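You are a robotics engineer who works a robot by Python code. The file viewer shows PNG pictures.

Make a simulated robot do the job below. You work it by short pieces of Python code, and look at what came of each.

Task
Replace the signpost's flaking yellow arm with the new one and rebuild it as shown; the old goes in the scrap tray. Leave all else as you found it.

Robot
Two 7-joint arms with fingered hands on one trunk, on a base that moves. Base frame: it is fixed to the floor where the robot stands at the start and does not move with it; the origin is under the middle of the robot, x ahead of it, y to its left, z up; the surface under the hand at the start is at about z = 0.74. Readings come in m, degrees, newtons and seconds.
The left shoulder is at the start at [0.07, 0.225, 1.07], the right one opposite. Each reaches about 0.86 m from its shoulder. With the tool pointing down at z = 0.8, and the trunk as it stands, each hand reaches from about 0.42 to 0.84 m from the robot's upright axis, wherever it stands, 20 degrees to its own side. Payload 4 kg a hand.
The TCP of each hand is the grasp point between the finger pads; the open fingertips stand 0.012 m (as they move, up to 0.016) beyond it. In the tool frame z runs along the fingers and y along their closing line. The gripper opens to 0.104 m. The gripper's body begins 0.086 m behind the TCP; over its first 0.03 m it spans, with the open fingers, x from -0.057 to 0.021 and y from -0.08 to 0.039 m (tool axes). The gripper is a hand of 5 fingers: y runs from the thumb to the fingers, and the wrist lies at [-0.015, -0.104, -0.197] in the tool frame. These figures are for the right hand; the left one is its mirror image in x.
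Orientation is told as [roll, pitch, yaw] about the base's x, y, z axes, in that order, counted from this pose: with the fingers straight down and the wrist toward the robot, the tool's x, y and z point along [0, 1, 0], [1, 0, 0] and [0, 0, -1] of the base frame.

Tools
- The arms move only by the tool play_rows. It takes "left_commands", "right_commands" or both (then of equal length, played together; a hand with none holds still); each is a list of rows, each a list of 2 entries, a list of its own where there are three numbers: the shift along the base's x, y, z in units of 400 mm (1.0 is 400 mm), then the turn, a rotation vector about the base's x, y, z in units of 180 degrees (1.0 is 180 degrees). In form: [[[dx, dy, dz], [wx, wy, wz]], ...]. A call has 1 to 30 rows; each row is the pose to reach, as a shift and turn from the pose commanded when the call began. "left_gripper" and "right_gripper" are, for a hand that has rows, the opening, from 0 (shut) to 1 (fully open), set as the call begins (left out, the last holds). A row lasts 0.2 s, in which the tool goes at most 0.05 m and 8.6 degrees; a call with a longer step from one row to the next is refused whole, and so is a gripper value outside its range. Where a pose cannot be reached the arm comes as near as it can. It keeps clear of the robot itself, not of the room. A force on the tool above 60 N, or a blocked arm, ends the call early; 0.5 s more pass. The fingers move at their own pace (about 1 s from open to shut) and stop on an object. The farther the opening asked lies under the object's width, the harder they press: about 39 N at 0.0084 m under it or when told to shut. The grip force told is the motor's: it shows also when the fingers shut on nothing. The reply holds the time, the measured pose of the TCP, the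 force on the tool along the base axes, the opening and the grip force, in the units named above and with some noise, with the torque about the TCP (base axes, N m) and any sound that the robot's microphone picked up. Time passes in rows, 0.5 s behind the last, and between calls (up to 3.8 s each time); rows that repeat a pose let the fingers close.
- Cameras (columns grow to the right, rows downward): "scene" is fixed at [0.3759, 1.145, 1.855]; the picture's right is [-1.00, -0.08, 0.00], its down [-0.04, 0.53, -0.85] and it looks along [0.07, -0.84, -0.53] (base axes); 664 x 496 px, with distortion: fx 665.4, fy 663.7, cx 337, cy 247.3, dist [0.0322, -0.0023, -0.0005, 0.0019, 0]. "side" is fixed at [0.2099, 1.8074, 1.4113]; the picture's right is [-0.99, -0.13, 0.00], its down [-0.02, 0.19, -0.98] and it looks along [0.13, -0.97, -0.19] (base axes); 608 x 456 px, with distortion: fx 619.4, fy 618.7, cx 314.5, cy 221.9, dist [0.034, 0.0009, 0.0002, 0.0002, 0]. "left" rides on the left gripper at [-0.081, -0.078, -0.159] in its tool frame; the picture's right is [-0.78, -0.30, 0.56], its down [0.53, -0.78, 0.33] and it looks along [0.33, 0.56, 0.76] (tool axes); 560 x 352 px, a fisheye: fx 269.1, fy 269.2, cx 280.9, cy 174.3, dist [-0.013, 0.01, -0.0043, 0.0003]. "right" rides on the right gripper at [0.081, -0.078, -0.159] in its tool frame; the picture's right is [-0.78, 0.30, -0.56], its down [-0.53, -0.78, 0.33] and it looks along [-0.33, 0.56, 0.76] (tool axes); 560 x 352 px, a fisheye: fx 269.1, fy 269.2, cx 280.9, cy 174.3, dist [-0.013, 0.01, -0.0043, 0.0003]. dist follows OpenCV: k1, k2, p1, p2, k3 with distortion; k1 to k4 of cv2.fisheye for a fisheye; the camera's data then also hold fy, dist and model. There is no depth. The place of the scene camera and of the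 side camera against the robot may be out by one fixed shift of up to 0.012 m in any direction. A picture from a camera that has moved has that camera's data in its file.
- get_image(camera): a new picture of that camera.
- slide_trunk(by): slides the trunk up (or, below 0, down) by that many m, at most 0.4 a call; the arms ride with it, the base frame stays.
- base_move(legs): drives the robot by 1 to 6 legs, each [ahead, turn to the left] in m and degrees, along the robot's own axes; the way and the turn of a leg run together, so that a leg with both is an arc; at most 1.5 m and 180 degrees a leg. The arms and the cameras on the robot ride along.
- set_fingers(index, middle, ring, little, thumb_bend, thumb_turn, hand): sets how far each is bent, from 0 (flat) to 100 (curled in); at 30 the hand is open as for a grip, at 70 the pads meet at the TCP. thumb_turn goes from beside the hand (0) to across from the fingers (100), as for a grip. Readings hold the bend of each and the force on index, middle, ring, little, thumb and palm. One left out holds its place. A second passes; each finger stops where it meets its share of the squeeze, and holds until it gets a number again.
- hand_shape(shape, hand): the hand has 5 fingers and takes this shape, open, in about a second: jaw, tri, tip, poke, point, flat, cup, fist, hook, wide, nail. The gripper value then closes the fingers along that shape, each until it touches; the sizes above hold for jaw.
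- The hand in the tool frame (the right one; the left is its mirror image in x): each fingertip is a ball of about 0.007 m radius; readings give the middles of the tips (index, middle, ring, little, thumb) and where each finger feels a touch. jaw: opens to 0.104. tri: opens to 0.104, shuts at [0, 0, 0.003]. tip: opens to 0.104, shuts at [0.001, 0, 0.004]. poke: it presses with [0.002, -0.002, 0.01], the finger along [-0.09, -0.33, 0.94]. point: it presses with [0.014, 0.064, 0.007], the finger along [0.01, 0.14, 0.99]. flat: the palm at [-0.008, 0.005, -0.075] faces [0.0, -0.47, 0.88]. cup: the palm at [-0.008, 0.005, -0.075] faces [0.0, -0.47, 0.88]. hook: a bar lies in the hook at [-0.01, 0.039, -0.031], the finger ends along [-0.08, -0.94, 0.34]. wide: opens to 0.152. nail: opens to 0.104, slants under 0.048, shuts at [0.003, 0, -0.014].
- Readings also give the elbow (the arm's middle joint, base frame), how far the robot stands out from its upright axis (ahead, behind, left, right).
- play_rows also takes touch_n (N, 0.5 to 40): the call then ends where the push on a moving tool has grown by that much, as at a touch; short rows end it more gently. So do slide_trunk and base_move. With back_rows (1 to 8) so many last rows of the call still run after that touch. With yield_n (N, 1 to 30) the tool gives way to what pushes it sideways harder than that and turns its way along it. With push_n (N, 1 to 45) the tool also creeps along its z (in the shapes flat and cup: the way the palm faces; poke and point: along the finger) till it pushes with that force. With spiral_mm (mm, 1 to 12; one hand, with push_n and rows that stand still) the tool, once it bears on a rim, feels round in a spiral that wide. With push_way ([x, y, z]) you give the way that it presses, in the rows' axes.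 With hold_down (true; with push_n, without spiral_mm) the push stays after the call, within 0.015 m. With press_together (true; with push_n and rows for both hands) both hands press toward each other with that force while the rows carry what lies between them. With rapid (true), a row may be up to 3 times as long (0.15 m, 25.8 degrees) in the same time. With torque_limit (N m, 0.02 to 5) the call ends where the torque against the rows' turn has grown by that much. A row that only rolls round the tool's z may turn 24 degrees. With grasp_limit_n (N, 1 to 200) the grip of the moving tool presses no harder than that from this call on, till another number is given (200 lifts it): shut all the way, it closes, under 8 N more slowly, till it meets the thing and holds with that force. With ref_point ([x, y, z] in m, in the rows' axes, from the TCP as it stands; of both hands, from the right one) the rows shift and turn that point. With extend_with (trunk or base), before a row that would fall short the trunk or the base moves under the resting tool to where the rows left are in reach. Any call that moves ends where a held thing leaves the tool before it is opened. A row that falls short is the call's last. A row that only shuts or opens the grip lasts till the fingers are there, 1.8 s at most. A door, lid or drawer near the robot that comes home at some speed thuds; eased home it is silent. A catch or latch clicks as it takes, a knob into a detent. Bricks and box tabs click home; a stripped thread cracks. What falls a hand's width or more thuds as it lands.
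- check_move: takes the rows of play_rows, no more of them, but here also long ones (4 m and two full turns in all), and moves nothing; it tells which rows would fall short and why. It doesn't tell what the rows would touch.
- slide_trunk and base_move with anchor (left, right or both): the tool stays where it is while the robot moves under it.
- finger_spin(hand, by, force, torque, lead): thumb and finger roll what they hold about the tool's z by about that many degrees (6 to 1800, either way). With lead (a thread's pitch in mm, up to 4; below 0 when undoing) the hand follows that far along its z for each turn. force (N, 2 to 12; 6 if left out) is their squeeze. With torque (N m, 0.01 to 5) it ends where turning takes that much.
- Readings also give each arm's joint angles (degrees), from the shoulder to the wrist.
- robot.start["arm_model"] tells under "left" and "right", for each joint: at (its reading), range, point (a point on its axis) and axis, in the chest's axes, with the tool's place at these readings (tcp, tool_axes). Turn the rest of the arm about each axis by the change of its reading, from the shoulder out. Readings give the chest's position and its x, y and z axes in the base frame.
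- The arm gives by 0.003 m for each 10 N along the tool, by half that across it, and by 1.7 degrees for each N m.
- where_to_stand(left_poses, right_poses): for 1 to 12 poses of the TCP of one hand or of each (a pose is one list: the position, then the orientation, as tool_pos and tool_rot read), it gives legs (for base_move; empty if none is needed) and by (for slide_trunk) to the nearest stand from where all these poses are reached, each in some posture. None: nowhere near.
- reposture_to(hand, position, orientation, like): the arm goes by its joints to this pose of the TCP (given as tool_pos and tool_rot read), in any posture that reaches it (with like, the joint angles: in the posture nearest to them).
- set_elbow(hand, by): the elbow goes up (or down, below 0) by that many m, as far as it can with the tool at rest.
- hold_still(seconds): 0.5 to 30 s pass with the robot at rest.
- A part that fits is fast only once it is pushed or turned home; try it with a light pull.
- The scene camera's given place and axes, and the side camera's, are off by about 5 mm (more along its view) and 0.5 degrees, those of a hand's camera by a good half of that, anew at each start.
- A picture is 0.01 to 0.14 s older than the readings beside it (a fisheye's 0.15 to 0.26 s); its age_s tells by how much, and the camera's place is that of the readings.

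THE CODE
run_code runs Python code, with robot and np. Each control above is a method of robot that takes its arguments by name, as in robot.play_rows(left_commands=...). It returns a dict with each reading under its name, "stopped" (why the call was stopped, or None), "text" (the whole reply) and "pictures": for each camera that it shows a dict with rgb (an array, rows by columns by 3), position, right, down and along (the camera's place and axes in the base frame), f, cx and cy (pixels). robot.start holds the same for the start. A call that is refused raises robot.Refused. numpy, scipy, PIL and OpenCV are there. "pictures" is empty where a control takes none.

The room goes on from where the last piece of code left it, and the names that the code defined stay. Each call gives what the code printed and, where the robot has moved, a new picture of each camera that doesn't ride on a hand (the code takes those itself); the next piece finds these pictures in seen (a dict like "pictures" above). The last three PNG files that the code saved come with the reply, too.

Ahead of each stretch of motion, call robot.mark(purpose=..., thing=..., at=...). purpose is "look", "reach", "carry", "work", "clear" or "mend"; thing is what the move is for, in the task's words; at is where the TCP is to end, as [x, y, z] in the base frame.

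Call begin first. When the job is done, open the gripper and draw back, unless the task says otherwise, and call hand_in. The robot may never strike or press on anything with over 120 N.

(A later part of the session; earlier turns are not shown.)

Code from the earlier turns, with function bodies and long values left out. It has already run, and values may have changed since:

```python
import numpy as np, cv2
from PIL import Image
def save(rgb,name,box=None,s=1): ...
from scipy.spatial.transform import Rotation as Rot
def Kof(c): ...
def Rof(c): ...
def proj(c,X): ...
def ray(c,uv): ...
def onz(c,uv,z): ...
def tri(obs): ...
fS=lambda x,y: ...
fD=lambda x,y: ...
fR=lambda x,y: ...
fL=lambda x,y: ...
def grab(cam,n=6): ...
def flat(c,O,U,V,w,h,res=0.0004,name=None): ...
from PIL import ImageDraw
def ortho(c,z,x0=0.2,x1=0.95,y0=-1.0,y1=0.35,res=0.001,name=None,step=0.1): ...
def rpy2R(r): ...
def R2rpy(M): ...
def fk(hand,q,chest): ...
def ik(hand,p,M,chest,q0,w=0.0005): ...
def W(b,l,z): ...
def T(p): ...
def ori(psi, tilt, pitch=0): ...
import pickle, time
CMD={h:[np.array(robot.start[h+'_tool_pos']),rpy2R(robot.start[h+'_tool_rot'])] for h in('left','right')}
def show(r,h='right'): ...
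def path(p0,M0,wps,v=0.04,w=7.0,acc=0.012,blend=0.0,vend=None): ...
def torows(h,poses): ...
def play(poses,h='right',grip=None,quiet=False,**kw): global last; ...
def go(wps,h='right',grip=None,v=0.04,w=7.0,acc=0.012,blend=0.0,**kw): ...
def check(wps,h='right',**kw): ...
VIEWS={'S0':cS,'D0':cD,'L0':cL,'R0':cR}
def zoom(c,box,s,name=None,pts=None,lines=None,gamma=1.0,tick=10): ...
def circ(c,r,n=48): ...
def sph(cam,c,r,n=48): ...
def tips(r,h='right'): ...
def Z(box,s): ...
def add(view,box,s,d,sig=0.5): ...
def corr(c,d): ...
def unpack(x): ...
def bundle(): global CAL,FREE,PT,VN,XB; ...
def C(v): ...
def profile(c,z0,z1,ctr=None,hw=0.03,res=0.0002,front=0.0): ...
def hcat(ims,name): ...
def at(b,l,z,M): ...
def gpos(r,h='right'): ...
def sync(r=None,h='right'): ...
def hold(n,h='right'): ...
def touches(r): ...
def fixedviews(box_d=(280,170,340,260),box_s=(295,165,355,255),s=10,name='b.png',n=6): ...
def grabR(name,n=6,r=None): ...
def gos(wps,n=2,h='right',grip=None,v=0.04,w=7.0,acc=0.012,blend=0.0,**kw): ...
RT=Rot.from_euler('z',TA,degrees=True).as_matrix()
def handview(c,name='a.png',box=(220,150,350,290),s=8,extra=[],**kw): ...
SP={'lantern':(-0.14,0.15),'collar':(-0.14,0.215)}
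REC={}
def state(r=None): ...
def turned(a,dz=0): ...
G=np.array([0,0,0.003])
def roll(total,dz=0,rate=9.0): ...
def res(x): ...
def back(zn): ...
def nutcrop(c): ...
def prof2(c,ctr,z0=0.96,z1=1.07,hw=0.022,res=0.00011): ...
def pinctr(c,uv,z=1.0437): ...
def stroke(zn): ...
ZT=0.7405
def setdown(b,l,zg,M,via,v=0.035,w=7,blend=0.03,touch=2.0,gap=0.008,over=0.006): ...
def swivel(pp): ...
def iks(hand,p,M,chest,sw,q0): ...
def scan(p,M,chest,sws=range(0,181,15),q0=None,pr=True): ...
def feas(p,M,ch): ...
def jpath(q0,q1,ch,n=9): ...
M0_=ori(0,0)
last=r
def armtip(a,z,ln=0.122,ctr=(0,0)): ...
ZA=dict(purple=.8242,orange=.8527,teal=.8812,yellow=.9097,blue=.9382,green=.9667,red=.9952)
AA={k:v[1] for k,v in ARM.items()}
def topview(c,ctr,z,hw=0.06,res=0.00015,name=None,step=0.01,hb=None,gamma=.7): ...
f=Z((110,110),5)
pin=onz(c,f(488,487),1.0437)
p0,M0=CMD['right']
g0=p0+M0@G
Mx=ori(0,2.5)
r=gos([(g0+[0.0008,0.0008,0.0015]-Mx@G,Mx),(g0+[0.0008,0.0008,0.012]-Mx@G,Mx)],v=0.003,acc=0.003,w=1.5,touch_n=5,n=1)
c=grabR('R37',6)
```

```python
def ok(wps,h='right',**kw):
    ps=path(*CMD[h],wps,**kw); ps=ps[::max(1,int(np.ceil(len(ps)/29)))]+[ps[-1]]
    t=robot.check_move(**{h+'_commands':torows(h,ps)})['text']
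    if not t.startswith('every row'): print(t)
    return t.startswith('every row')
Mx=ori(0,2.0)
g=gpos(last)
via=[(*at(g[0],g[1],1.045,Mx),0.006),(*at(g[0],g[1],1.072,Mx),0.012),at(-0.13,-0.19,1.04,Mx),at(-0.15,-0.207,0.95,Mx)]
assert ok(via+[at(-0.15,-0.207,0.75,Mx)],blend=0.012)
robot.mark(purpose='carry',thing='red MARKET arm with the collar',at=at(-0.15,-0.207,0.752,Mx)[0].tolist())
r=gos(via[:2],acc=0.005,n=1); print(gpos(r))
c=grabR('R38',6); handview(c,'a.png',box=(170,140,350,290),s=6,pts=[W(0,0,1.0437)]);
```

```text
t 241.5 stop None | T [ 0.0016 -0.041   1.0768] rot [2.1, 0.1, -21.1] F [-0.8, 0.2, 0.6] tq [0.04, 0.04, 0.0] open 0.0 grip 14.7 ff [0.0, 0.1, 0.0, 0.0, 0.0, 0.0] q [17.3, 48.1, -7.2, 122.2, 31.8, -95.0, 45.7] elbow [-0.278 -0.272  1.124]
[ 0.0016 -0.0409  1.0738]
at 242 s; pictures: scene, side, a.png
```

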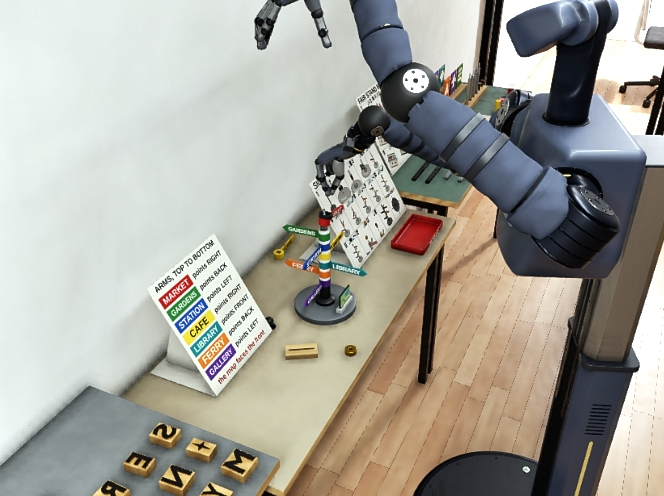

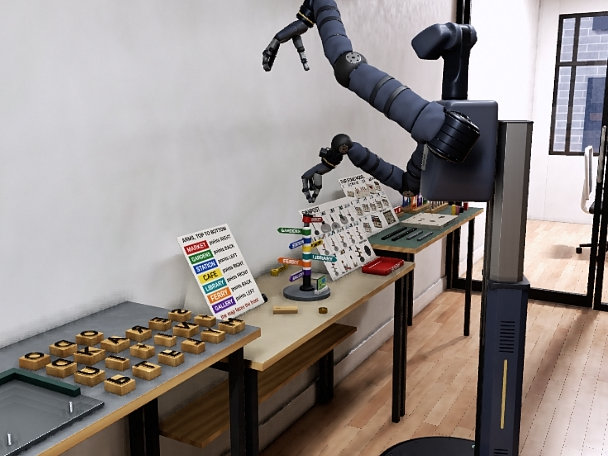

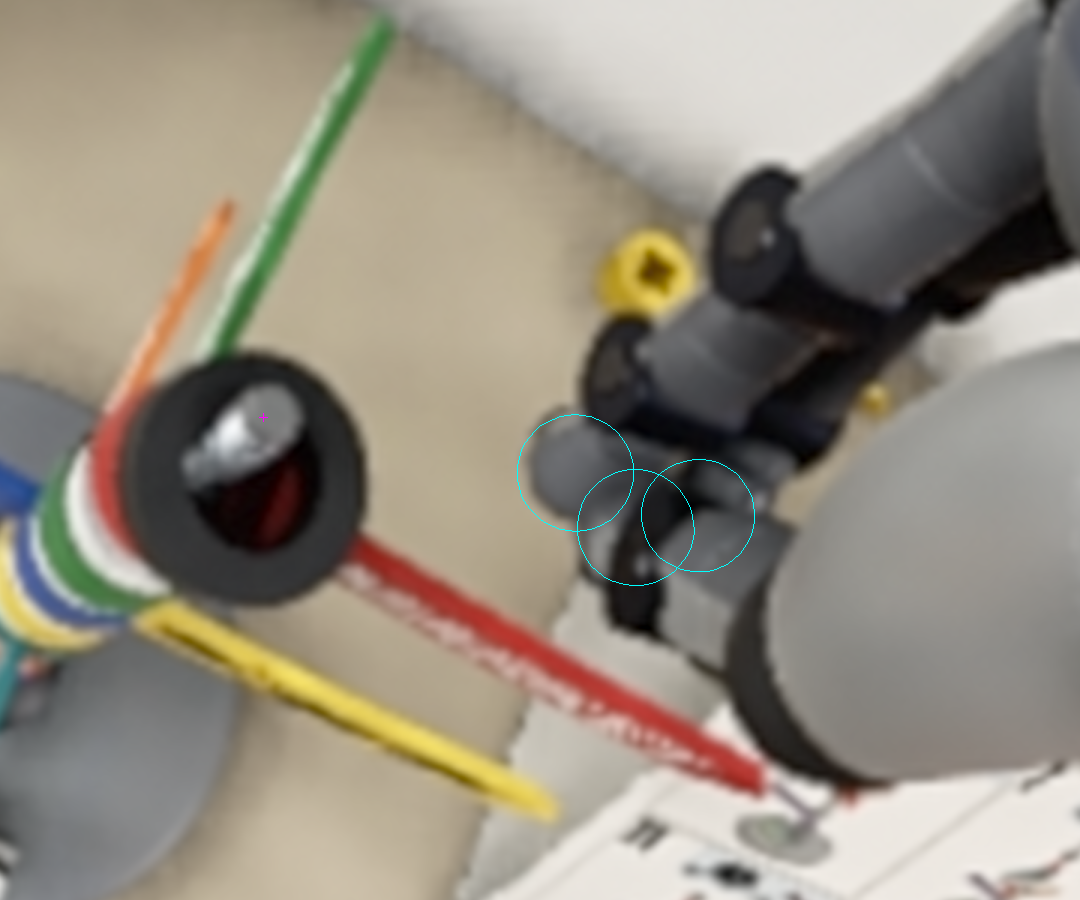

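```python
VIEWS['S38']=grab('scene',10);VIEWS['D38']=grab('side',10);VIEWS['L38']=grab('left',10)
hcat([profile(C('D38'),0.94,1.07,res=0.00015),profile(C('S38'),0.94,1.07,res=0.00015,front=.014),profile(C('R38'),0.94,1.07,res=0.00015)],'a.png')
hcat([zoom(C('D38'),(280,190,340,250),10,gamma=.7),zoom(C('S38'),(295,185,355,245),10,gamma=.7)],'b.png')
c=C('R38'); zoom(c,(175,190,245,255),14,'c.png',gamma=.55)
f=Z((170,140),6)
for z in (0.995,1.01,1.02): print(T(onz(c,f(770,785),z)),T(onz(c,f(252,478),z+0.019)))
```

```text
[ 0.0025 -0.1202  0.995 ] [ 0.0022 -0.0077  1.014 ]
[-0.0023 -0.1106  1.01  ] [-0.003  -0.0048  1.029 ]
[-0.0054 -0.1043  1.02  ] [-0.0064 -0.003   1.039 ]
at 242 s; pictures: a.png, b.png, c.png
```

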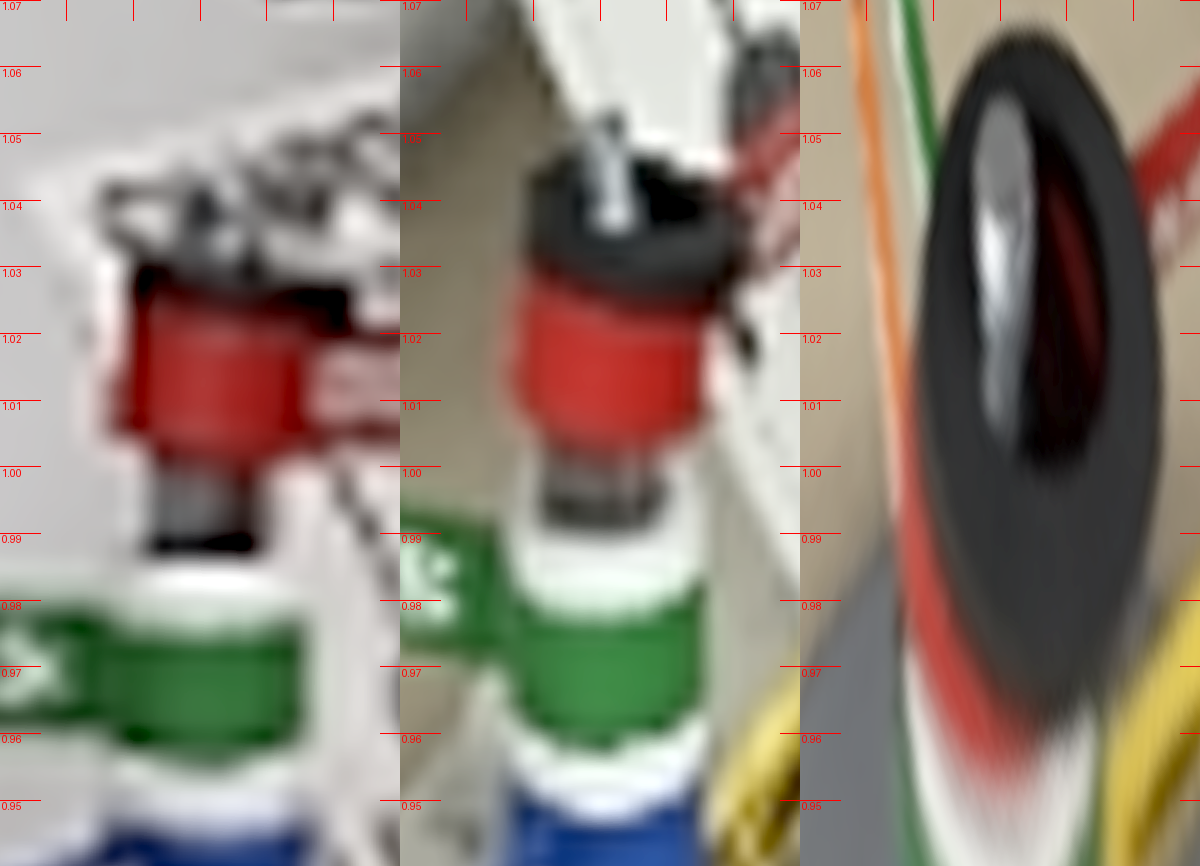

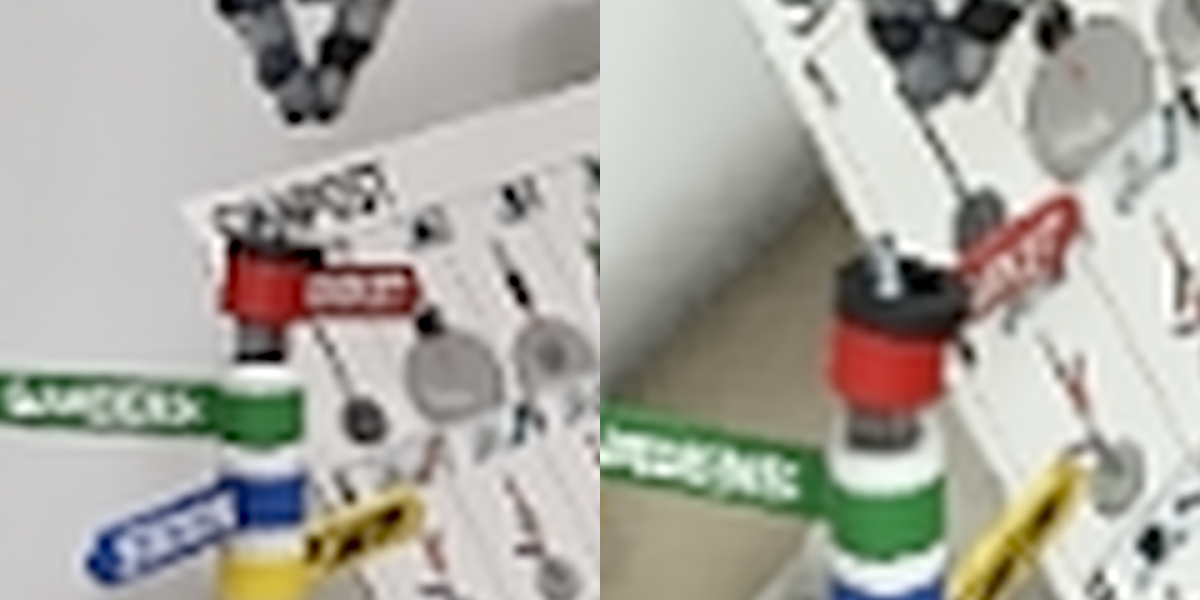

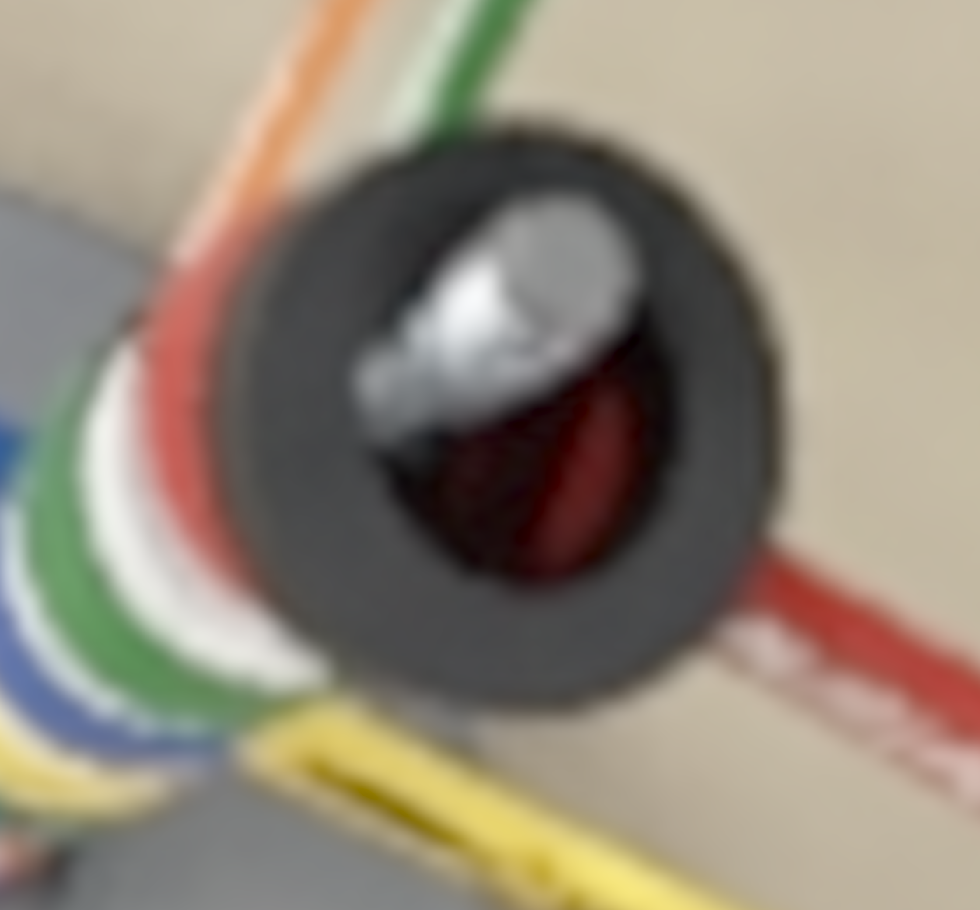

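```python
sync(); Mh=ori(0,7,-3)
robot.mark(purpose='mend',thing='red MARKET arm: grip it by the hub',at=at(0,-0.001,1.010,Mh)[0].tolist())
r=gos([at(-0.001,-0.004,1.068,Mh),(*at(-0.001,-0.001,1.0105,Mh),0.012)],v=0.02,acc=0.008,grip=0.55,blend=0.008,n=2); print(gpos(r),r['right_fingertips'])
c=grabR('R39',6); handview(c,'a.png',box=(220,150,350,290),pts=[W(0,0,1.0437)]);
fixedviews((280,180,340,250),(295,175,355,245))
```

```text
t 243.8 stop None | T [-0.0035 -0.0002  1.0153] rot [7.0, -2.7, -20.8] F [-0.3, -0.5, -0.6] tq [0.0, 0.02, -0.03] open 0.0567 grip 0.0 ff [0.0, 0.0, 0.0, 0.0, 0.0, 0.0] q [10.1, 42.0, -11.1, 120.4, 22.1, -83.0, 49.3] elbow [-0.307 -0.253  1.087]
[-0.0033  0.0002  1.0123] [[0.0092, 0.0359, 0.0041], [-0.0093, 0.0362, 0.0039], [-0.0257, -0.0074, -0.055], [-0.0357, -0.0085, -0.0614], [-0.0008, -0.0373, 0.0032]]
at 244 s; pictures: scene, side, a.png, b.png
```

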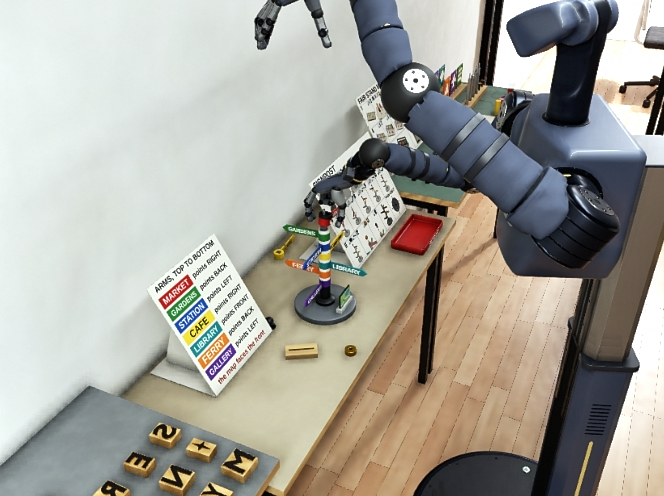

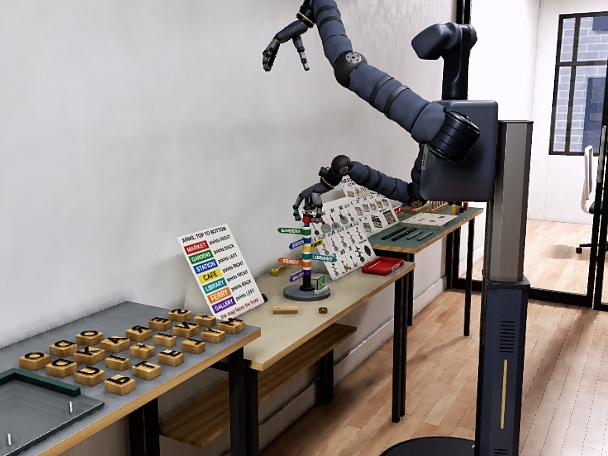

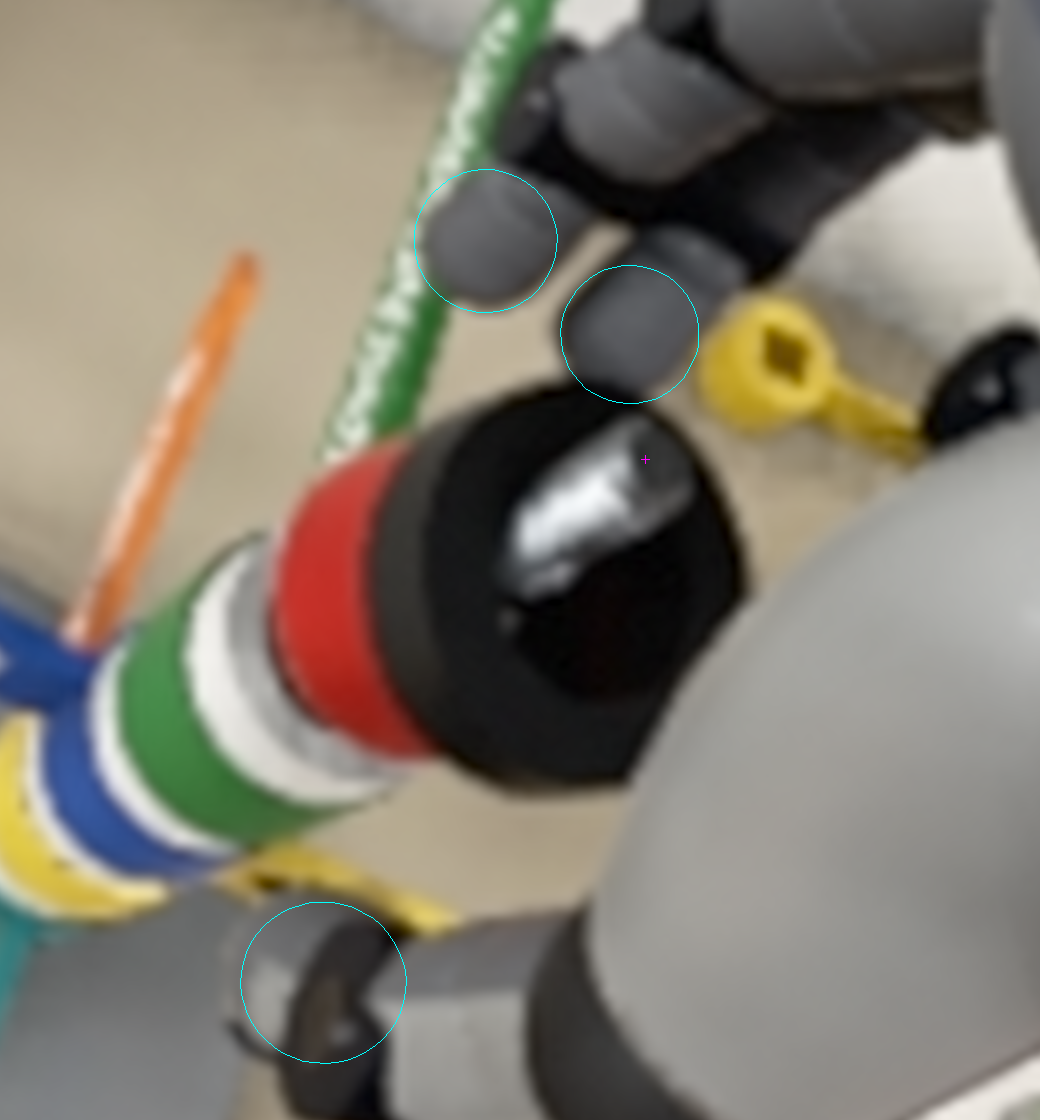

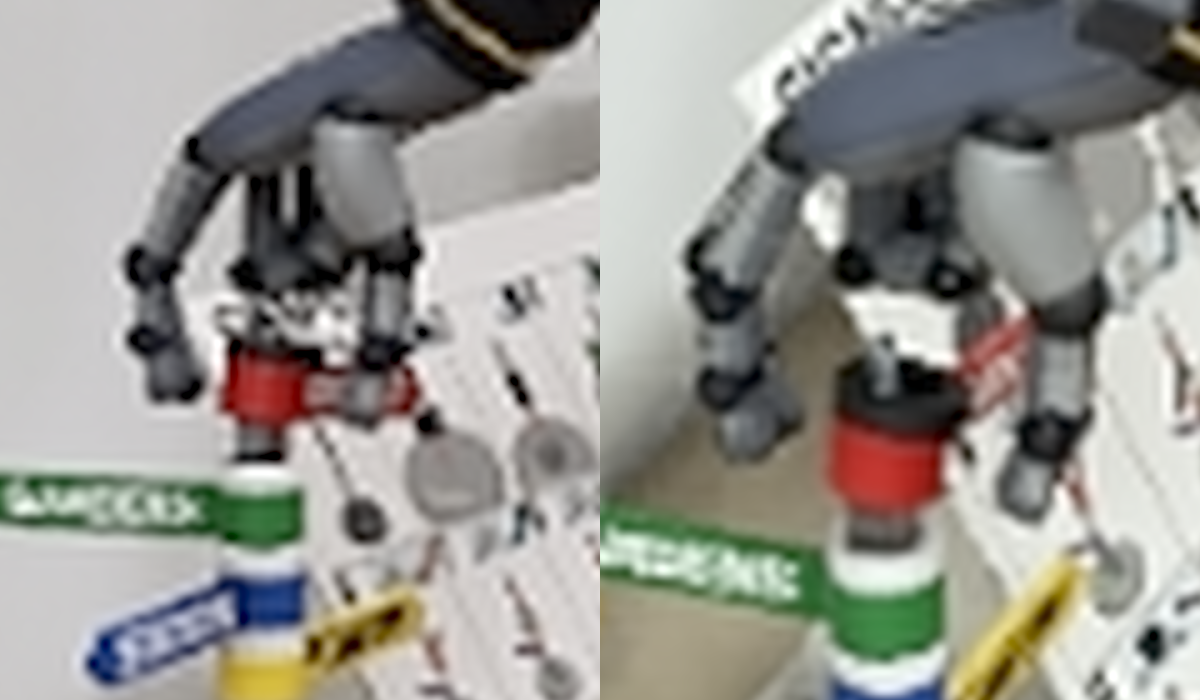

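```python
def cmdpose(h='right',n=5):
    A=[]
    for k in range(n):
        d=np.ones(3)*0.001*k/n
        t=robot.check_move(**{h+'_commands':[[(d/0.4).tolist(),[0,0,0]]]})
        A.append(np.array(t[h+' fingertips at the last pose, as now bent (base frame)'])-d)
    A=np.mean(A,0); B=np.array(last[h+'_fingertips'])
    Rr,e=Rot.align_vectors(A-A.mean(0),B-B.mean(0)); M=Rr.as_matrix(); return [A.mean(0)-M@B.mean(0),M],e
t0=time.time(); (pc,Mc),e=cmdpose(); print(time.time()-t0,e,T(pc),R2rpy(Mc),'| mine',T(CMD['right'][0]),R2rpy(CMD['right'][1]))
def corrected(target):
    # move by what the measured pose lacks
    p,M=target; pm=np.array(last['right_tool_pos']); return (CMD['right'][0]+p-pm,M)
tg=corrected(at(-0.001,-0.001,1.0102,Mh))
r=play([tg]*8,grip=0.0,grasp_limit_n=15); touches(r); print(gpos(r),r['right_fingertips'],r.get('right_mean force'))
c=grabR('R40',6); handview(c,'a.png',box=(220,150,350,290),pts=[W(0,0,1.0437)]);
fixedviews((280,180,340,250),(295,175,355,245))
```

```text
0.9997389316558838 0.0009202194214807455 [-0.0023 -0.0003  1.0141] [  7.2899  -2.4413 -21.2047] | mine [-0.0012 -0.0014  1.0135] [  7.  -3. -21.]
t 245.9 stop None | T [ 0.     -0.0012  1.0123] rot [7.1, -2.7, -20.8] F [1.8, -0.5, 0.1] tq [-0.02, 0.04, -0.01] open 0.0238 grip 15.1 ff [7.3, 6.5, 0.0, 0.0, 12.4, 0.1] q [10.0, 42.0, -11.0, 119.8, 22.2, -82.3, 49.0] elbow [-0.31  -0.256  1.091]
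right_touch [[0.0067, 0.0129, 0.0037], [-0.0063, 0.0116, 0.0044], None, None, [-0.0004, -0.0166, 0.0025]]
[ 0.0002 -0.0008  1.0093] [[0.0096, 0.017, 0.0041], [-0.0091, 0.0159, 0.0044], [-0.0251, -0.0068, -0.058], [-0.0356, -0.0079, -0.0639], [0.0, -0.0205, 0.0024]] [0.48, -0.36, 0.14]
at 246 s; pictures: scene, side, a.png, b.png
```

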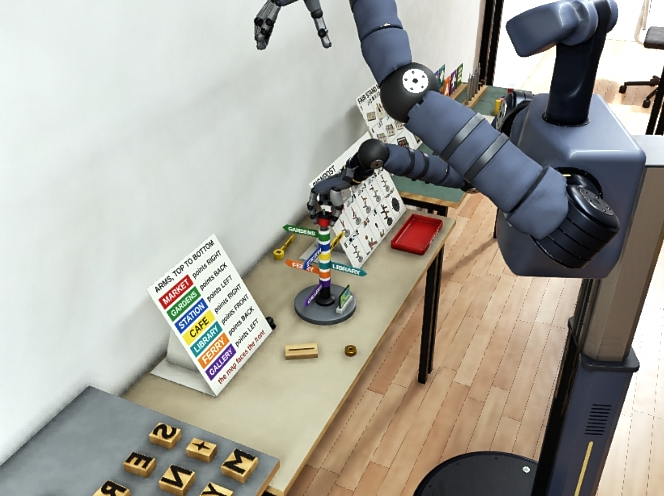

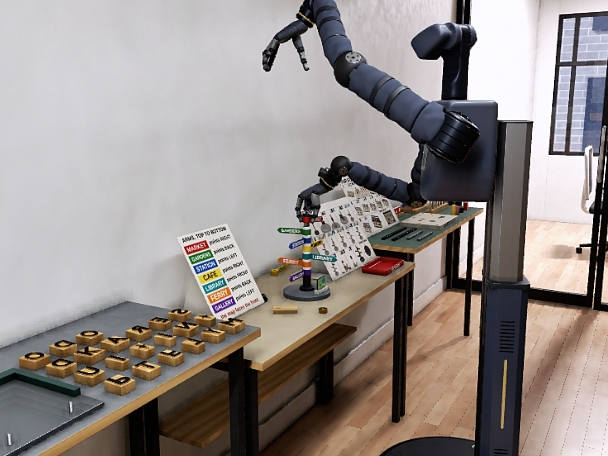

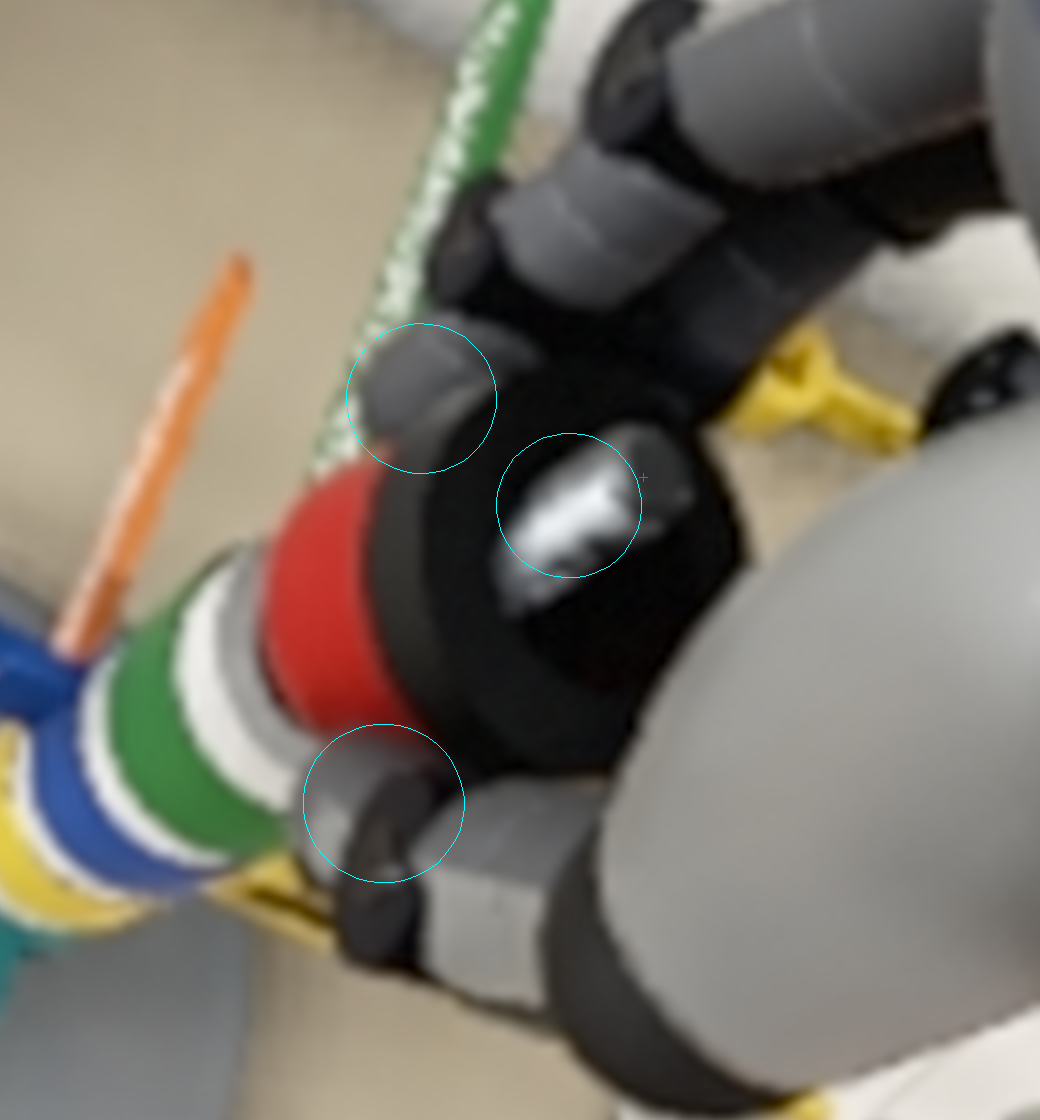

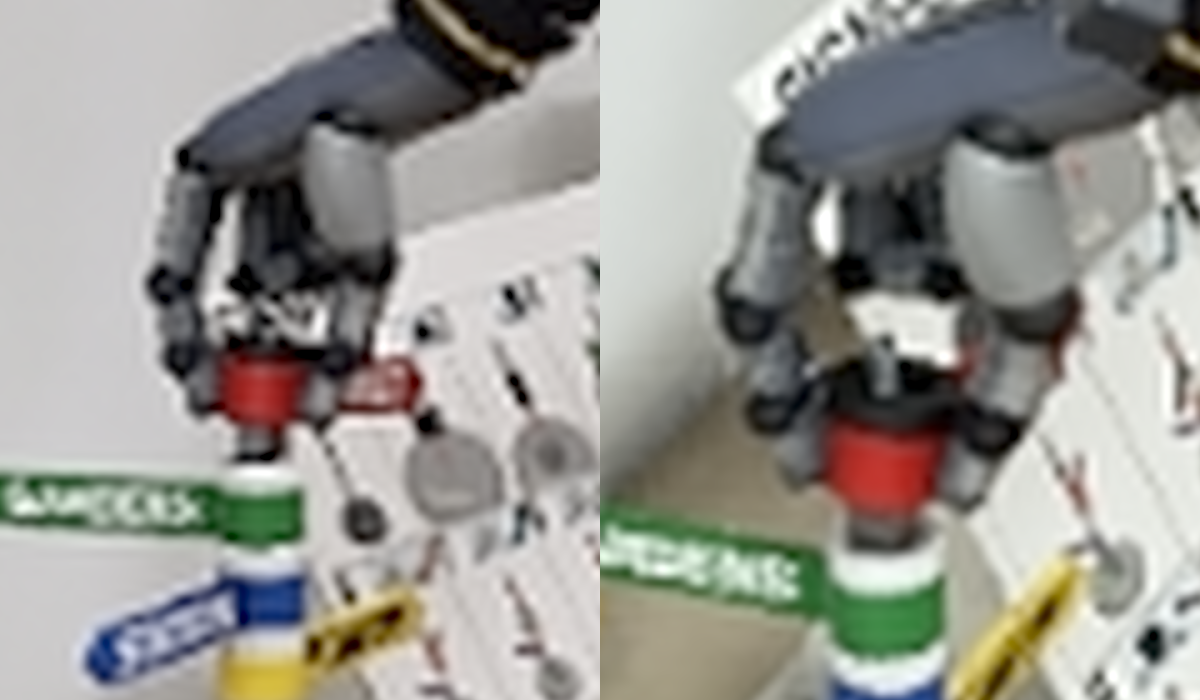

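```python
def resync(h='right',keepM=False):
    (pc,Mc),e=cmdpose(h,4); B=np.array(last[h+'_fingertips']).mean(0); A=pc+Mc@B
    M=CMD[h][1] if keepM else Rot.from_matrix([Mc,rpy2R(last[h+'_tool_rot'])]).mean([1,2]).as_matrix()
    CMD[h]=[A-M@B,M]
_play=play
def play(poses,h='right',grip=None,quiet=False,**kw):
    r=_play(poses,h,grip,quiet,**kw)
    if r['stopped'] or any(k in kw for k in('push_n','yield_n')) or np.linalg.norm(CMD[h][0]-r[h+'_tool_pos'])>0.006: resync(h)
    return r
resync(keepM=True); g=T(CMD['right'][0]+CMD['right'][1]@G); print(g)
Mr=ori(0,1.0,0)
robot.mark(purpose='carry',thing='red MARKET arm with the collar',at=at(-0.15,-0.165,0.75,Mr)[0].tolist())
r=gos([at(g[0]+0.0005,g[1]+0.001,g[2]+0.001,Mr),at(g[0]+0.0005,g[1]+0.001,g[2]+0.022,Mr)],v=0.003,w=2.5,acc=0.003,touch_n=4,n=1); print(gpos(r)); touches(r)
c=grabR('R41',6); handview(c,'a.png',box=(220,150,350,290),pts=[W(0,0,1.0437)]);
fixedviews((280,170,340,240),(295,165,355,235))
```

```text
[-0.0001 -0.0017  1.0088]
t 248.4 stop None | T [ 0.0012 -0.0007  1.0335] rot [1.3, -0.1, -20.6] F [0.1, -0.7, -0.4] tq [0.02, -0.01, 0.01] open 0.022 grip 14.8 ff [7.5, 7.4, 0.0, 0.0, 14.3, 0.1] q [18.4, 41.3, -15.2, 119.2, 22.3, -93.1, 47.0] elbow [-0.276 -0.239  1.097]
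[ 0.0012 -0.0006  1.0305]
right_touch [[0.0067, 0.0127, 0.0042], [-0.0063, 0.0126, 0.0037], None, None, [-0.0002, -0.0161, 0.0031]]
at 248 s; pictures: scene, side, a.png, b.png
```

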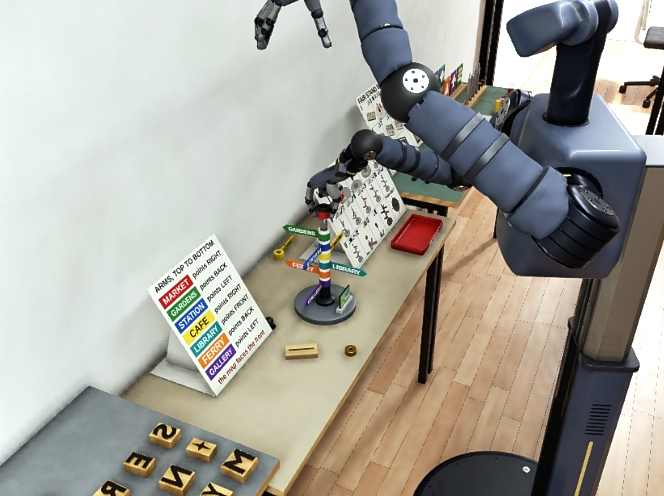

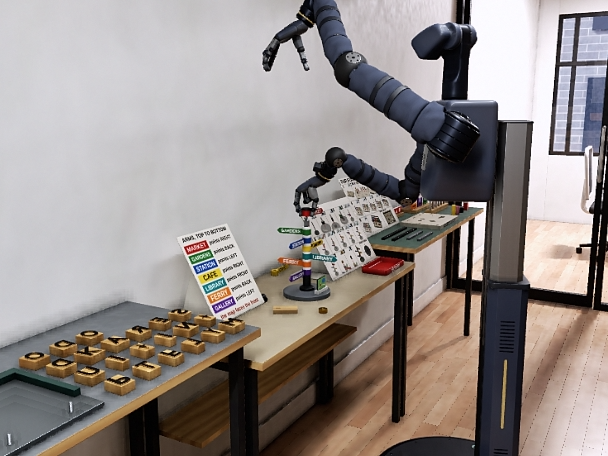

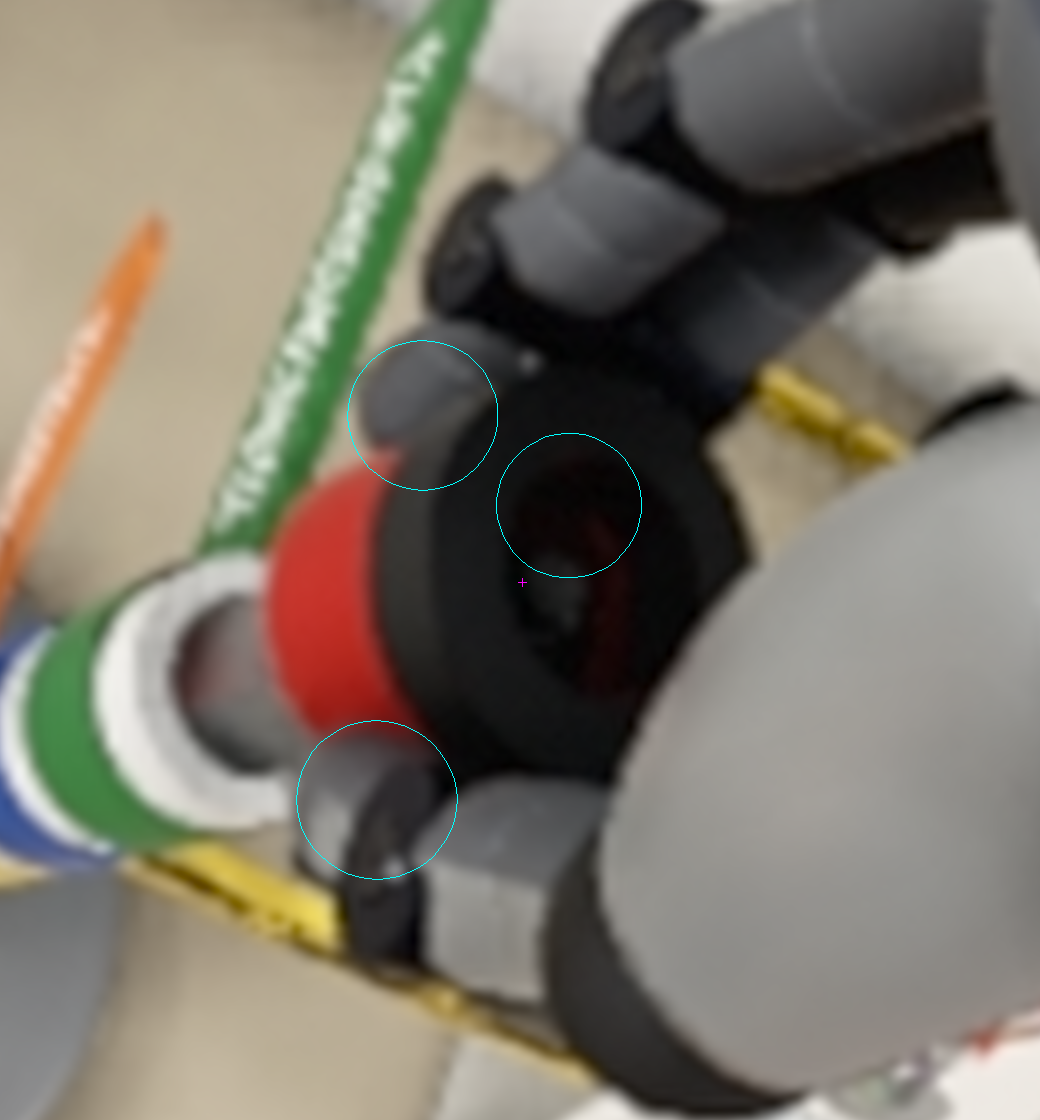

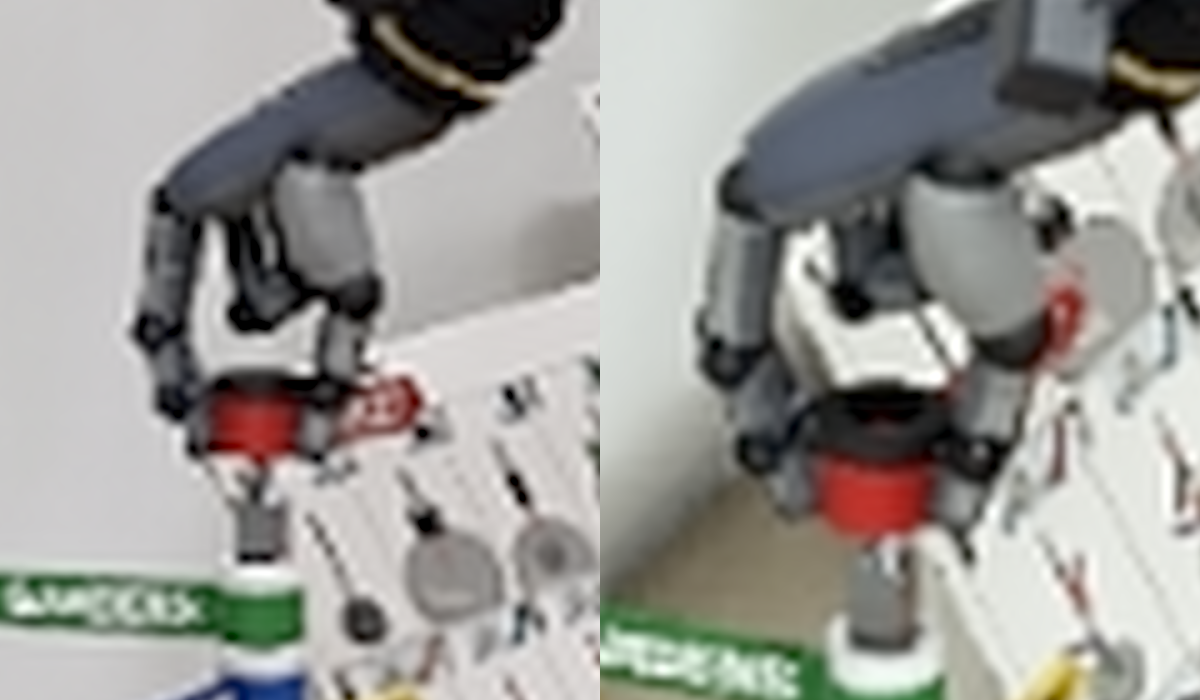

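```python
SP['red']=(-0.15,-0.165); b,l=SP['red']
g=T(CMD['right'][0]+CMD['right'][1]@G)
r=go([at(g[0],g[1],1.062,Mr)],v=0.005,acc=0.004,touch_n=4)
assert not r['stopped']
via=[(*at(g[0],g[1],1.075,Mr),0.012),at(b+0.02,l+0.015,1.06,Mr),at(b,l,0.95,Mr)]
assert ok(via+[at(b,l,0.75,Mr)],blend=0.012)
r=setdown(b,l,ZT+0.009,Mr,via,v=0.03,blend=0.012)
c=grabR('R42',6); handview(c,'a.png',box=(200,130,380,310),s=6); 
fixedviews((330,250,400,320),(350,250,420,320))
```

```text
t 250.2 stop None | T [0.0005 0.0001 1.0653] rot [1.3, -0.2, -20.6] F [-0.7, -0.9, 0.5] tq [0.0, 0.01, 0.01] open 0.0215 grip 15.2 ff [7.2, 8.0, 0.1, 0.0, 14.2, 0.1] q [22.1, 41.6, -14.2, 121.0, 24.9, -98.2, 46.5] elbow [-0.263 -0.238  1.104]
t 254.7 stop None | T [-0.1497 -0.1638  0.7606] rot [1.3, -0.1, -20.6] F [-0.1, 0.1, 0.5] tq [0.05, 0.0, 0.02] open 0.0215 grip 15.0 ff [7.4, 7.9, 0.1, 0.1, 13.9, 0.1] q [-32.9, 20.3, 13.5, 102.7, 14.8, -38.0, 19.0] elbow [-0.541 -0.242  1.062]
t 256.5 stop stopped in row 7 (right hand): the force on the tool changed by as much as was asked; the commanded pose now lies on the row's line, as far along as the tool got | T [-0.1495 -0.1636  0.7518] rot [1.3, 0.0, -20.6] F [-0.2, 0.3, -0.2] tq [0.0, -0.01, 0.01] open 0.0215 grip 15.2 ff [7.1, 9.5, 0.0, 0.0, 14.4, 0.0] q [-32.3, 20.1, 13.2, 101.0, 14.6, -36.7, 18.7] elbow [-0.541 -0.239  1.058]
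right_touch [[0.0057, 0.0122, 0.0045], [-0.0067, 0.0124, 0.0055], None, None, [-0.0002, -0.0163, 0.0029]]
G [-0.1495 -0.1636  0.7488]
at 256 s; pictures: scene, side, a.png, b.png
```

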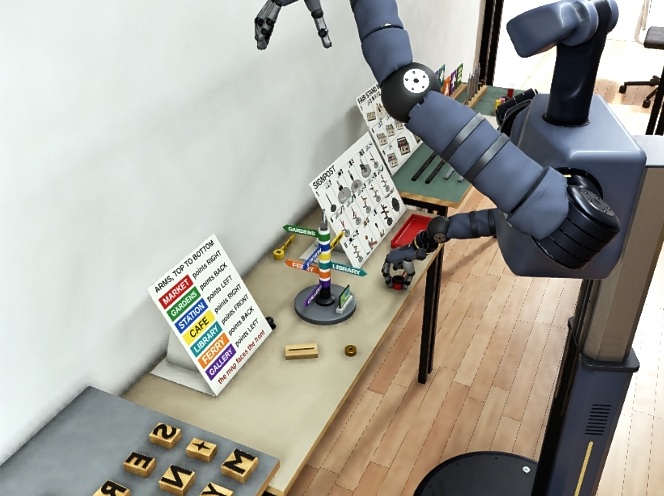

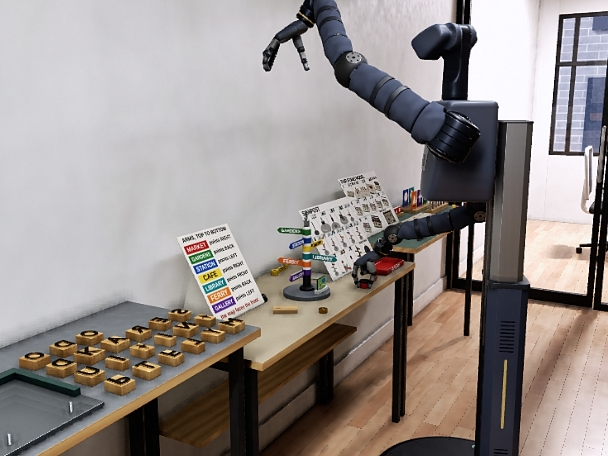

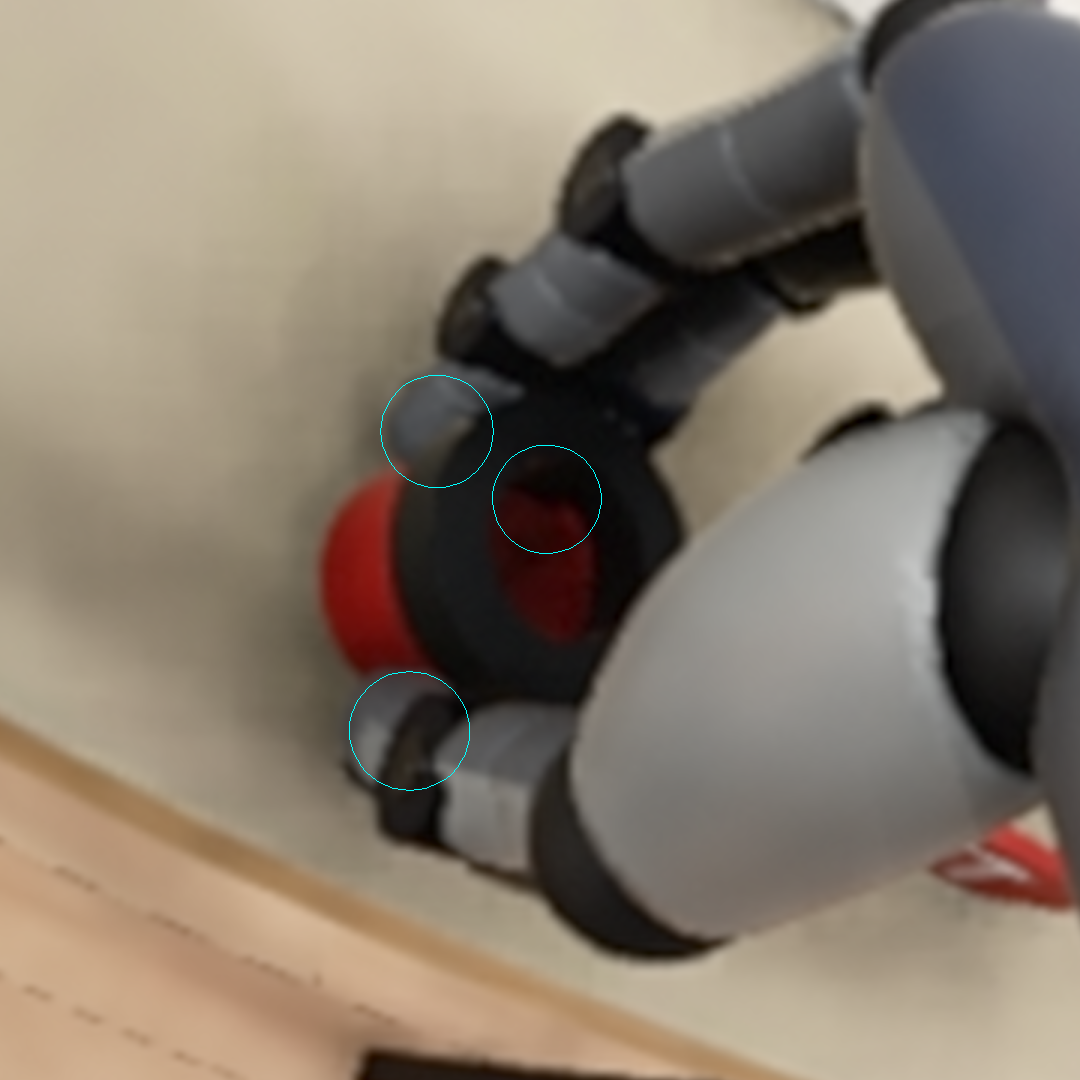

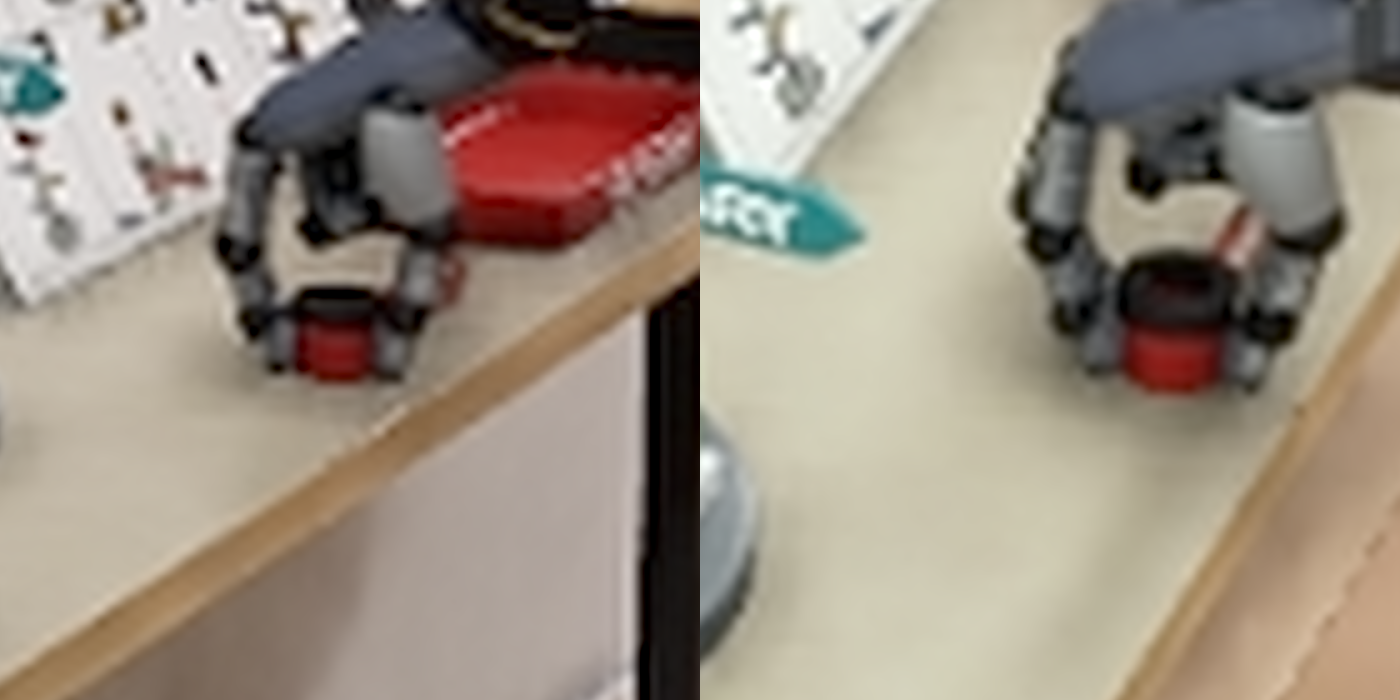

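```python
REC['red']=state(); REC['redG']=gpos(last)
robot.mark(purpose='reach',thing='green GARDENS arm',at=at(0,0,0.969,ori(65,22))[0].tolist())
Mg=ori(65,22); g=T(CMD['right'][0]+CMD['right'][1]@G)
wps=[(*at(g[0],g[1],0.79,Mr),0.02),at(g[0]+0.01,g[1]+0.01,0.95,ori(20,8)),at(-0.05,-0.06,1.085,ori(55,20)),at(0,0,1.075,Mg)]
assert ok(wps+[at(0,0,0.969,Mg)],blend=0.02)
ps=path(*CMD['right'],wps,v=0.04,blend=0.02)
r=play(hold(2)+ps[:5]+[ps[4]]*0,grip=0.47,quiet=True) if False else None
r=play(hold(2)+ps+[ps[-1]]*2,grip=0.47); print(gpos(r))
c=grabR('R43',8); zoom(c,(150,100,390,340),5,'a.png',pts=[armtip(AA[k],ZA[k]) for k in ZA if k!='red']+[W(0,0,1.0437)],lines=[circ(W(0,0,.985),.0145)],gamma=.7)
fixedviews((330,250,400,320),(350,250,420,320))
```

```text
t 261.6 stop None | T [0.0009 0.0002 1.0773] rot [21.8, 0.4, 43.9] F [0.6, 0.4, -0.5] tq [-0.04, -0.03, 0.0] open 0.0484 grip 0.0 ff [0.1, 0.0, 0.1, 0.1, 0.0, 0.0] q [-60.7, 119.3, 34.4, 88.0, 155.6, -46.0, -50.4] elbow [-0.195 -0.281  1.4  ]
[-0.0001  0.0007  1.0745]
at 262 s; pictures: scene, side, a.png, b.png
```

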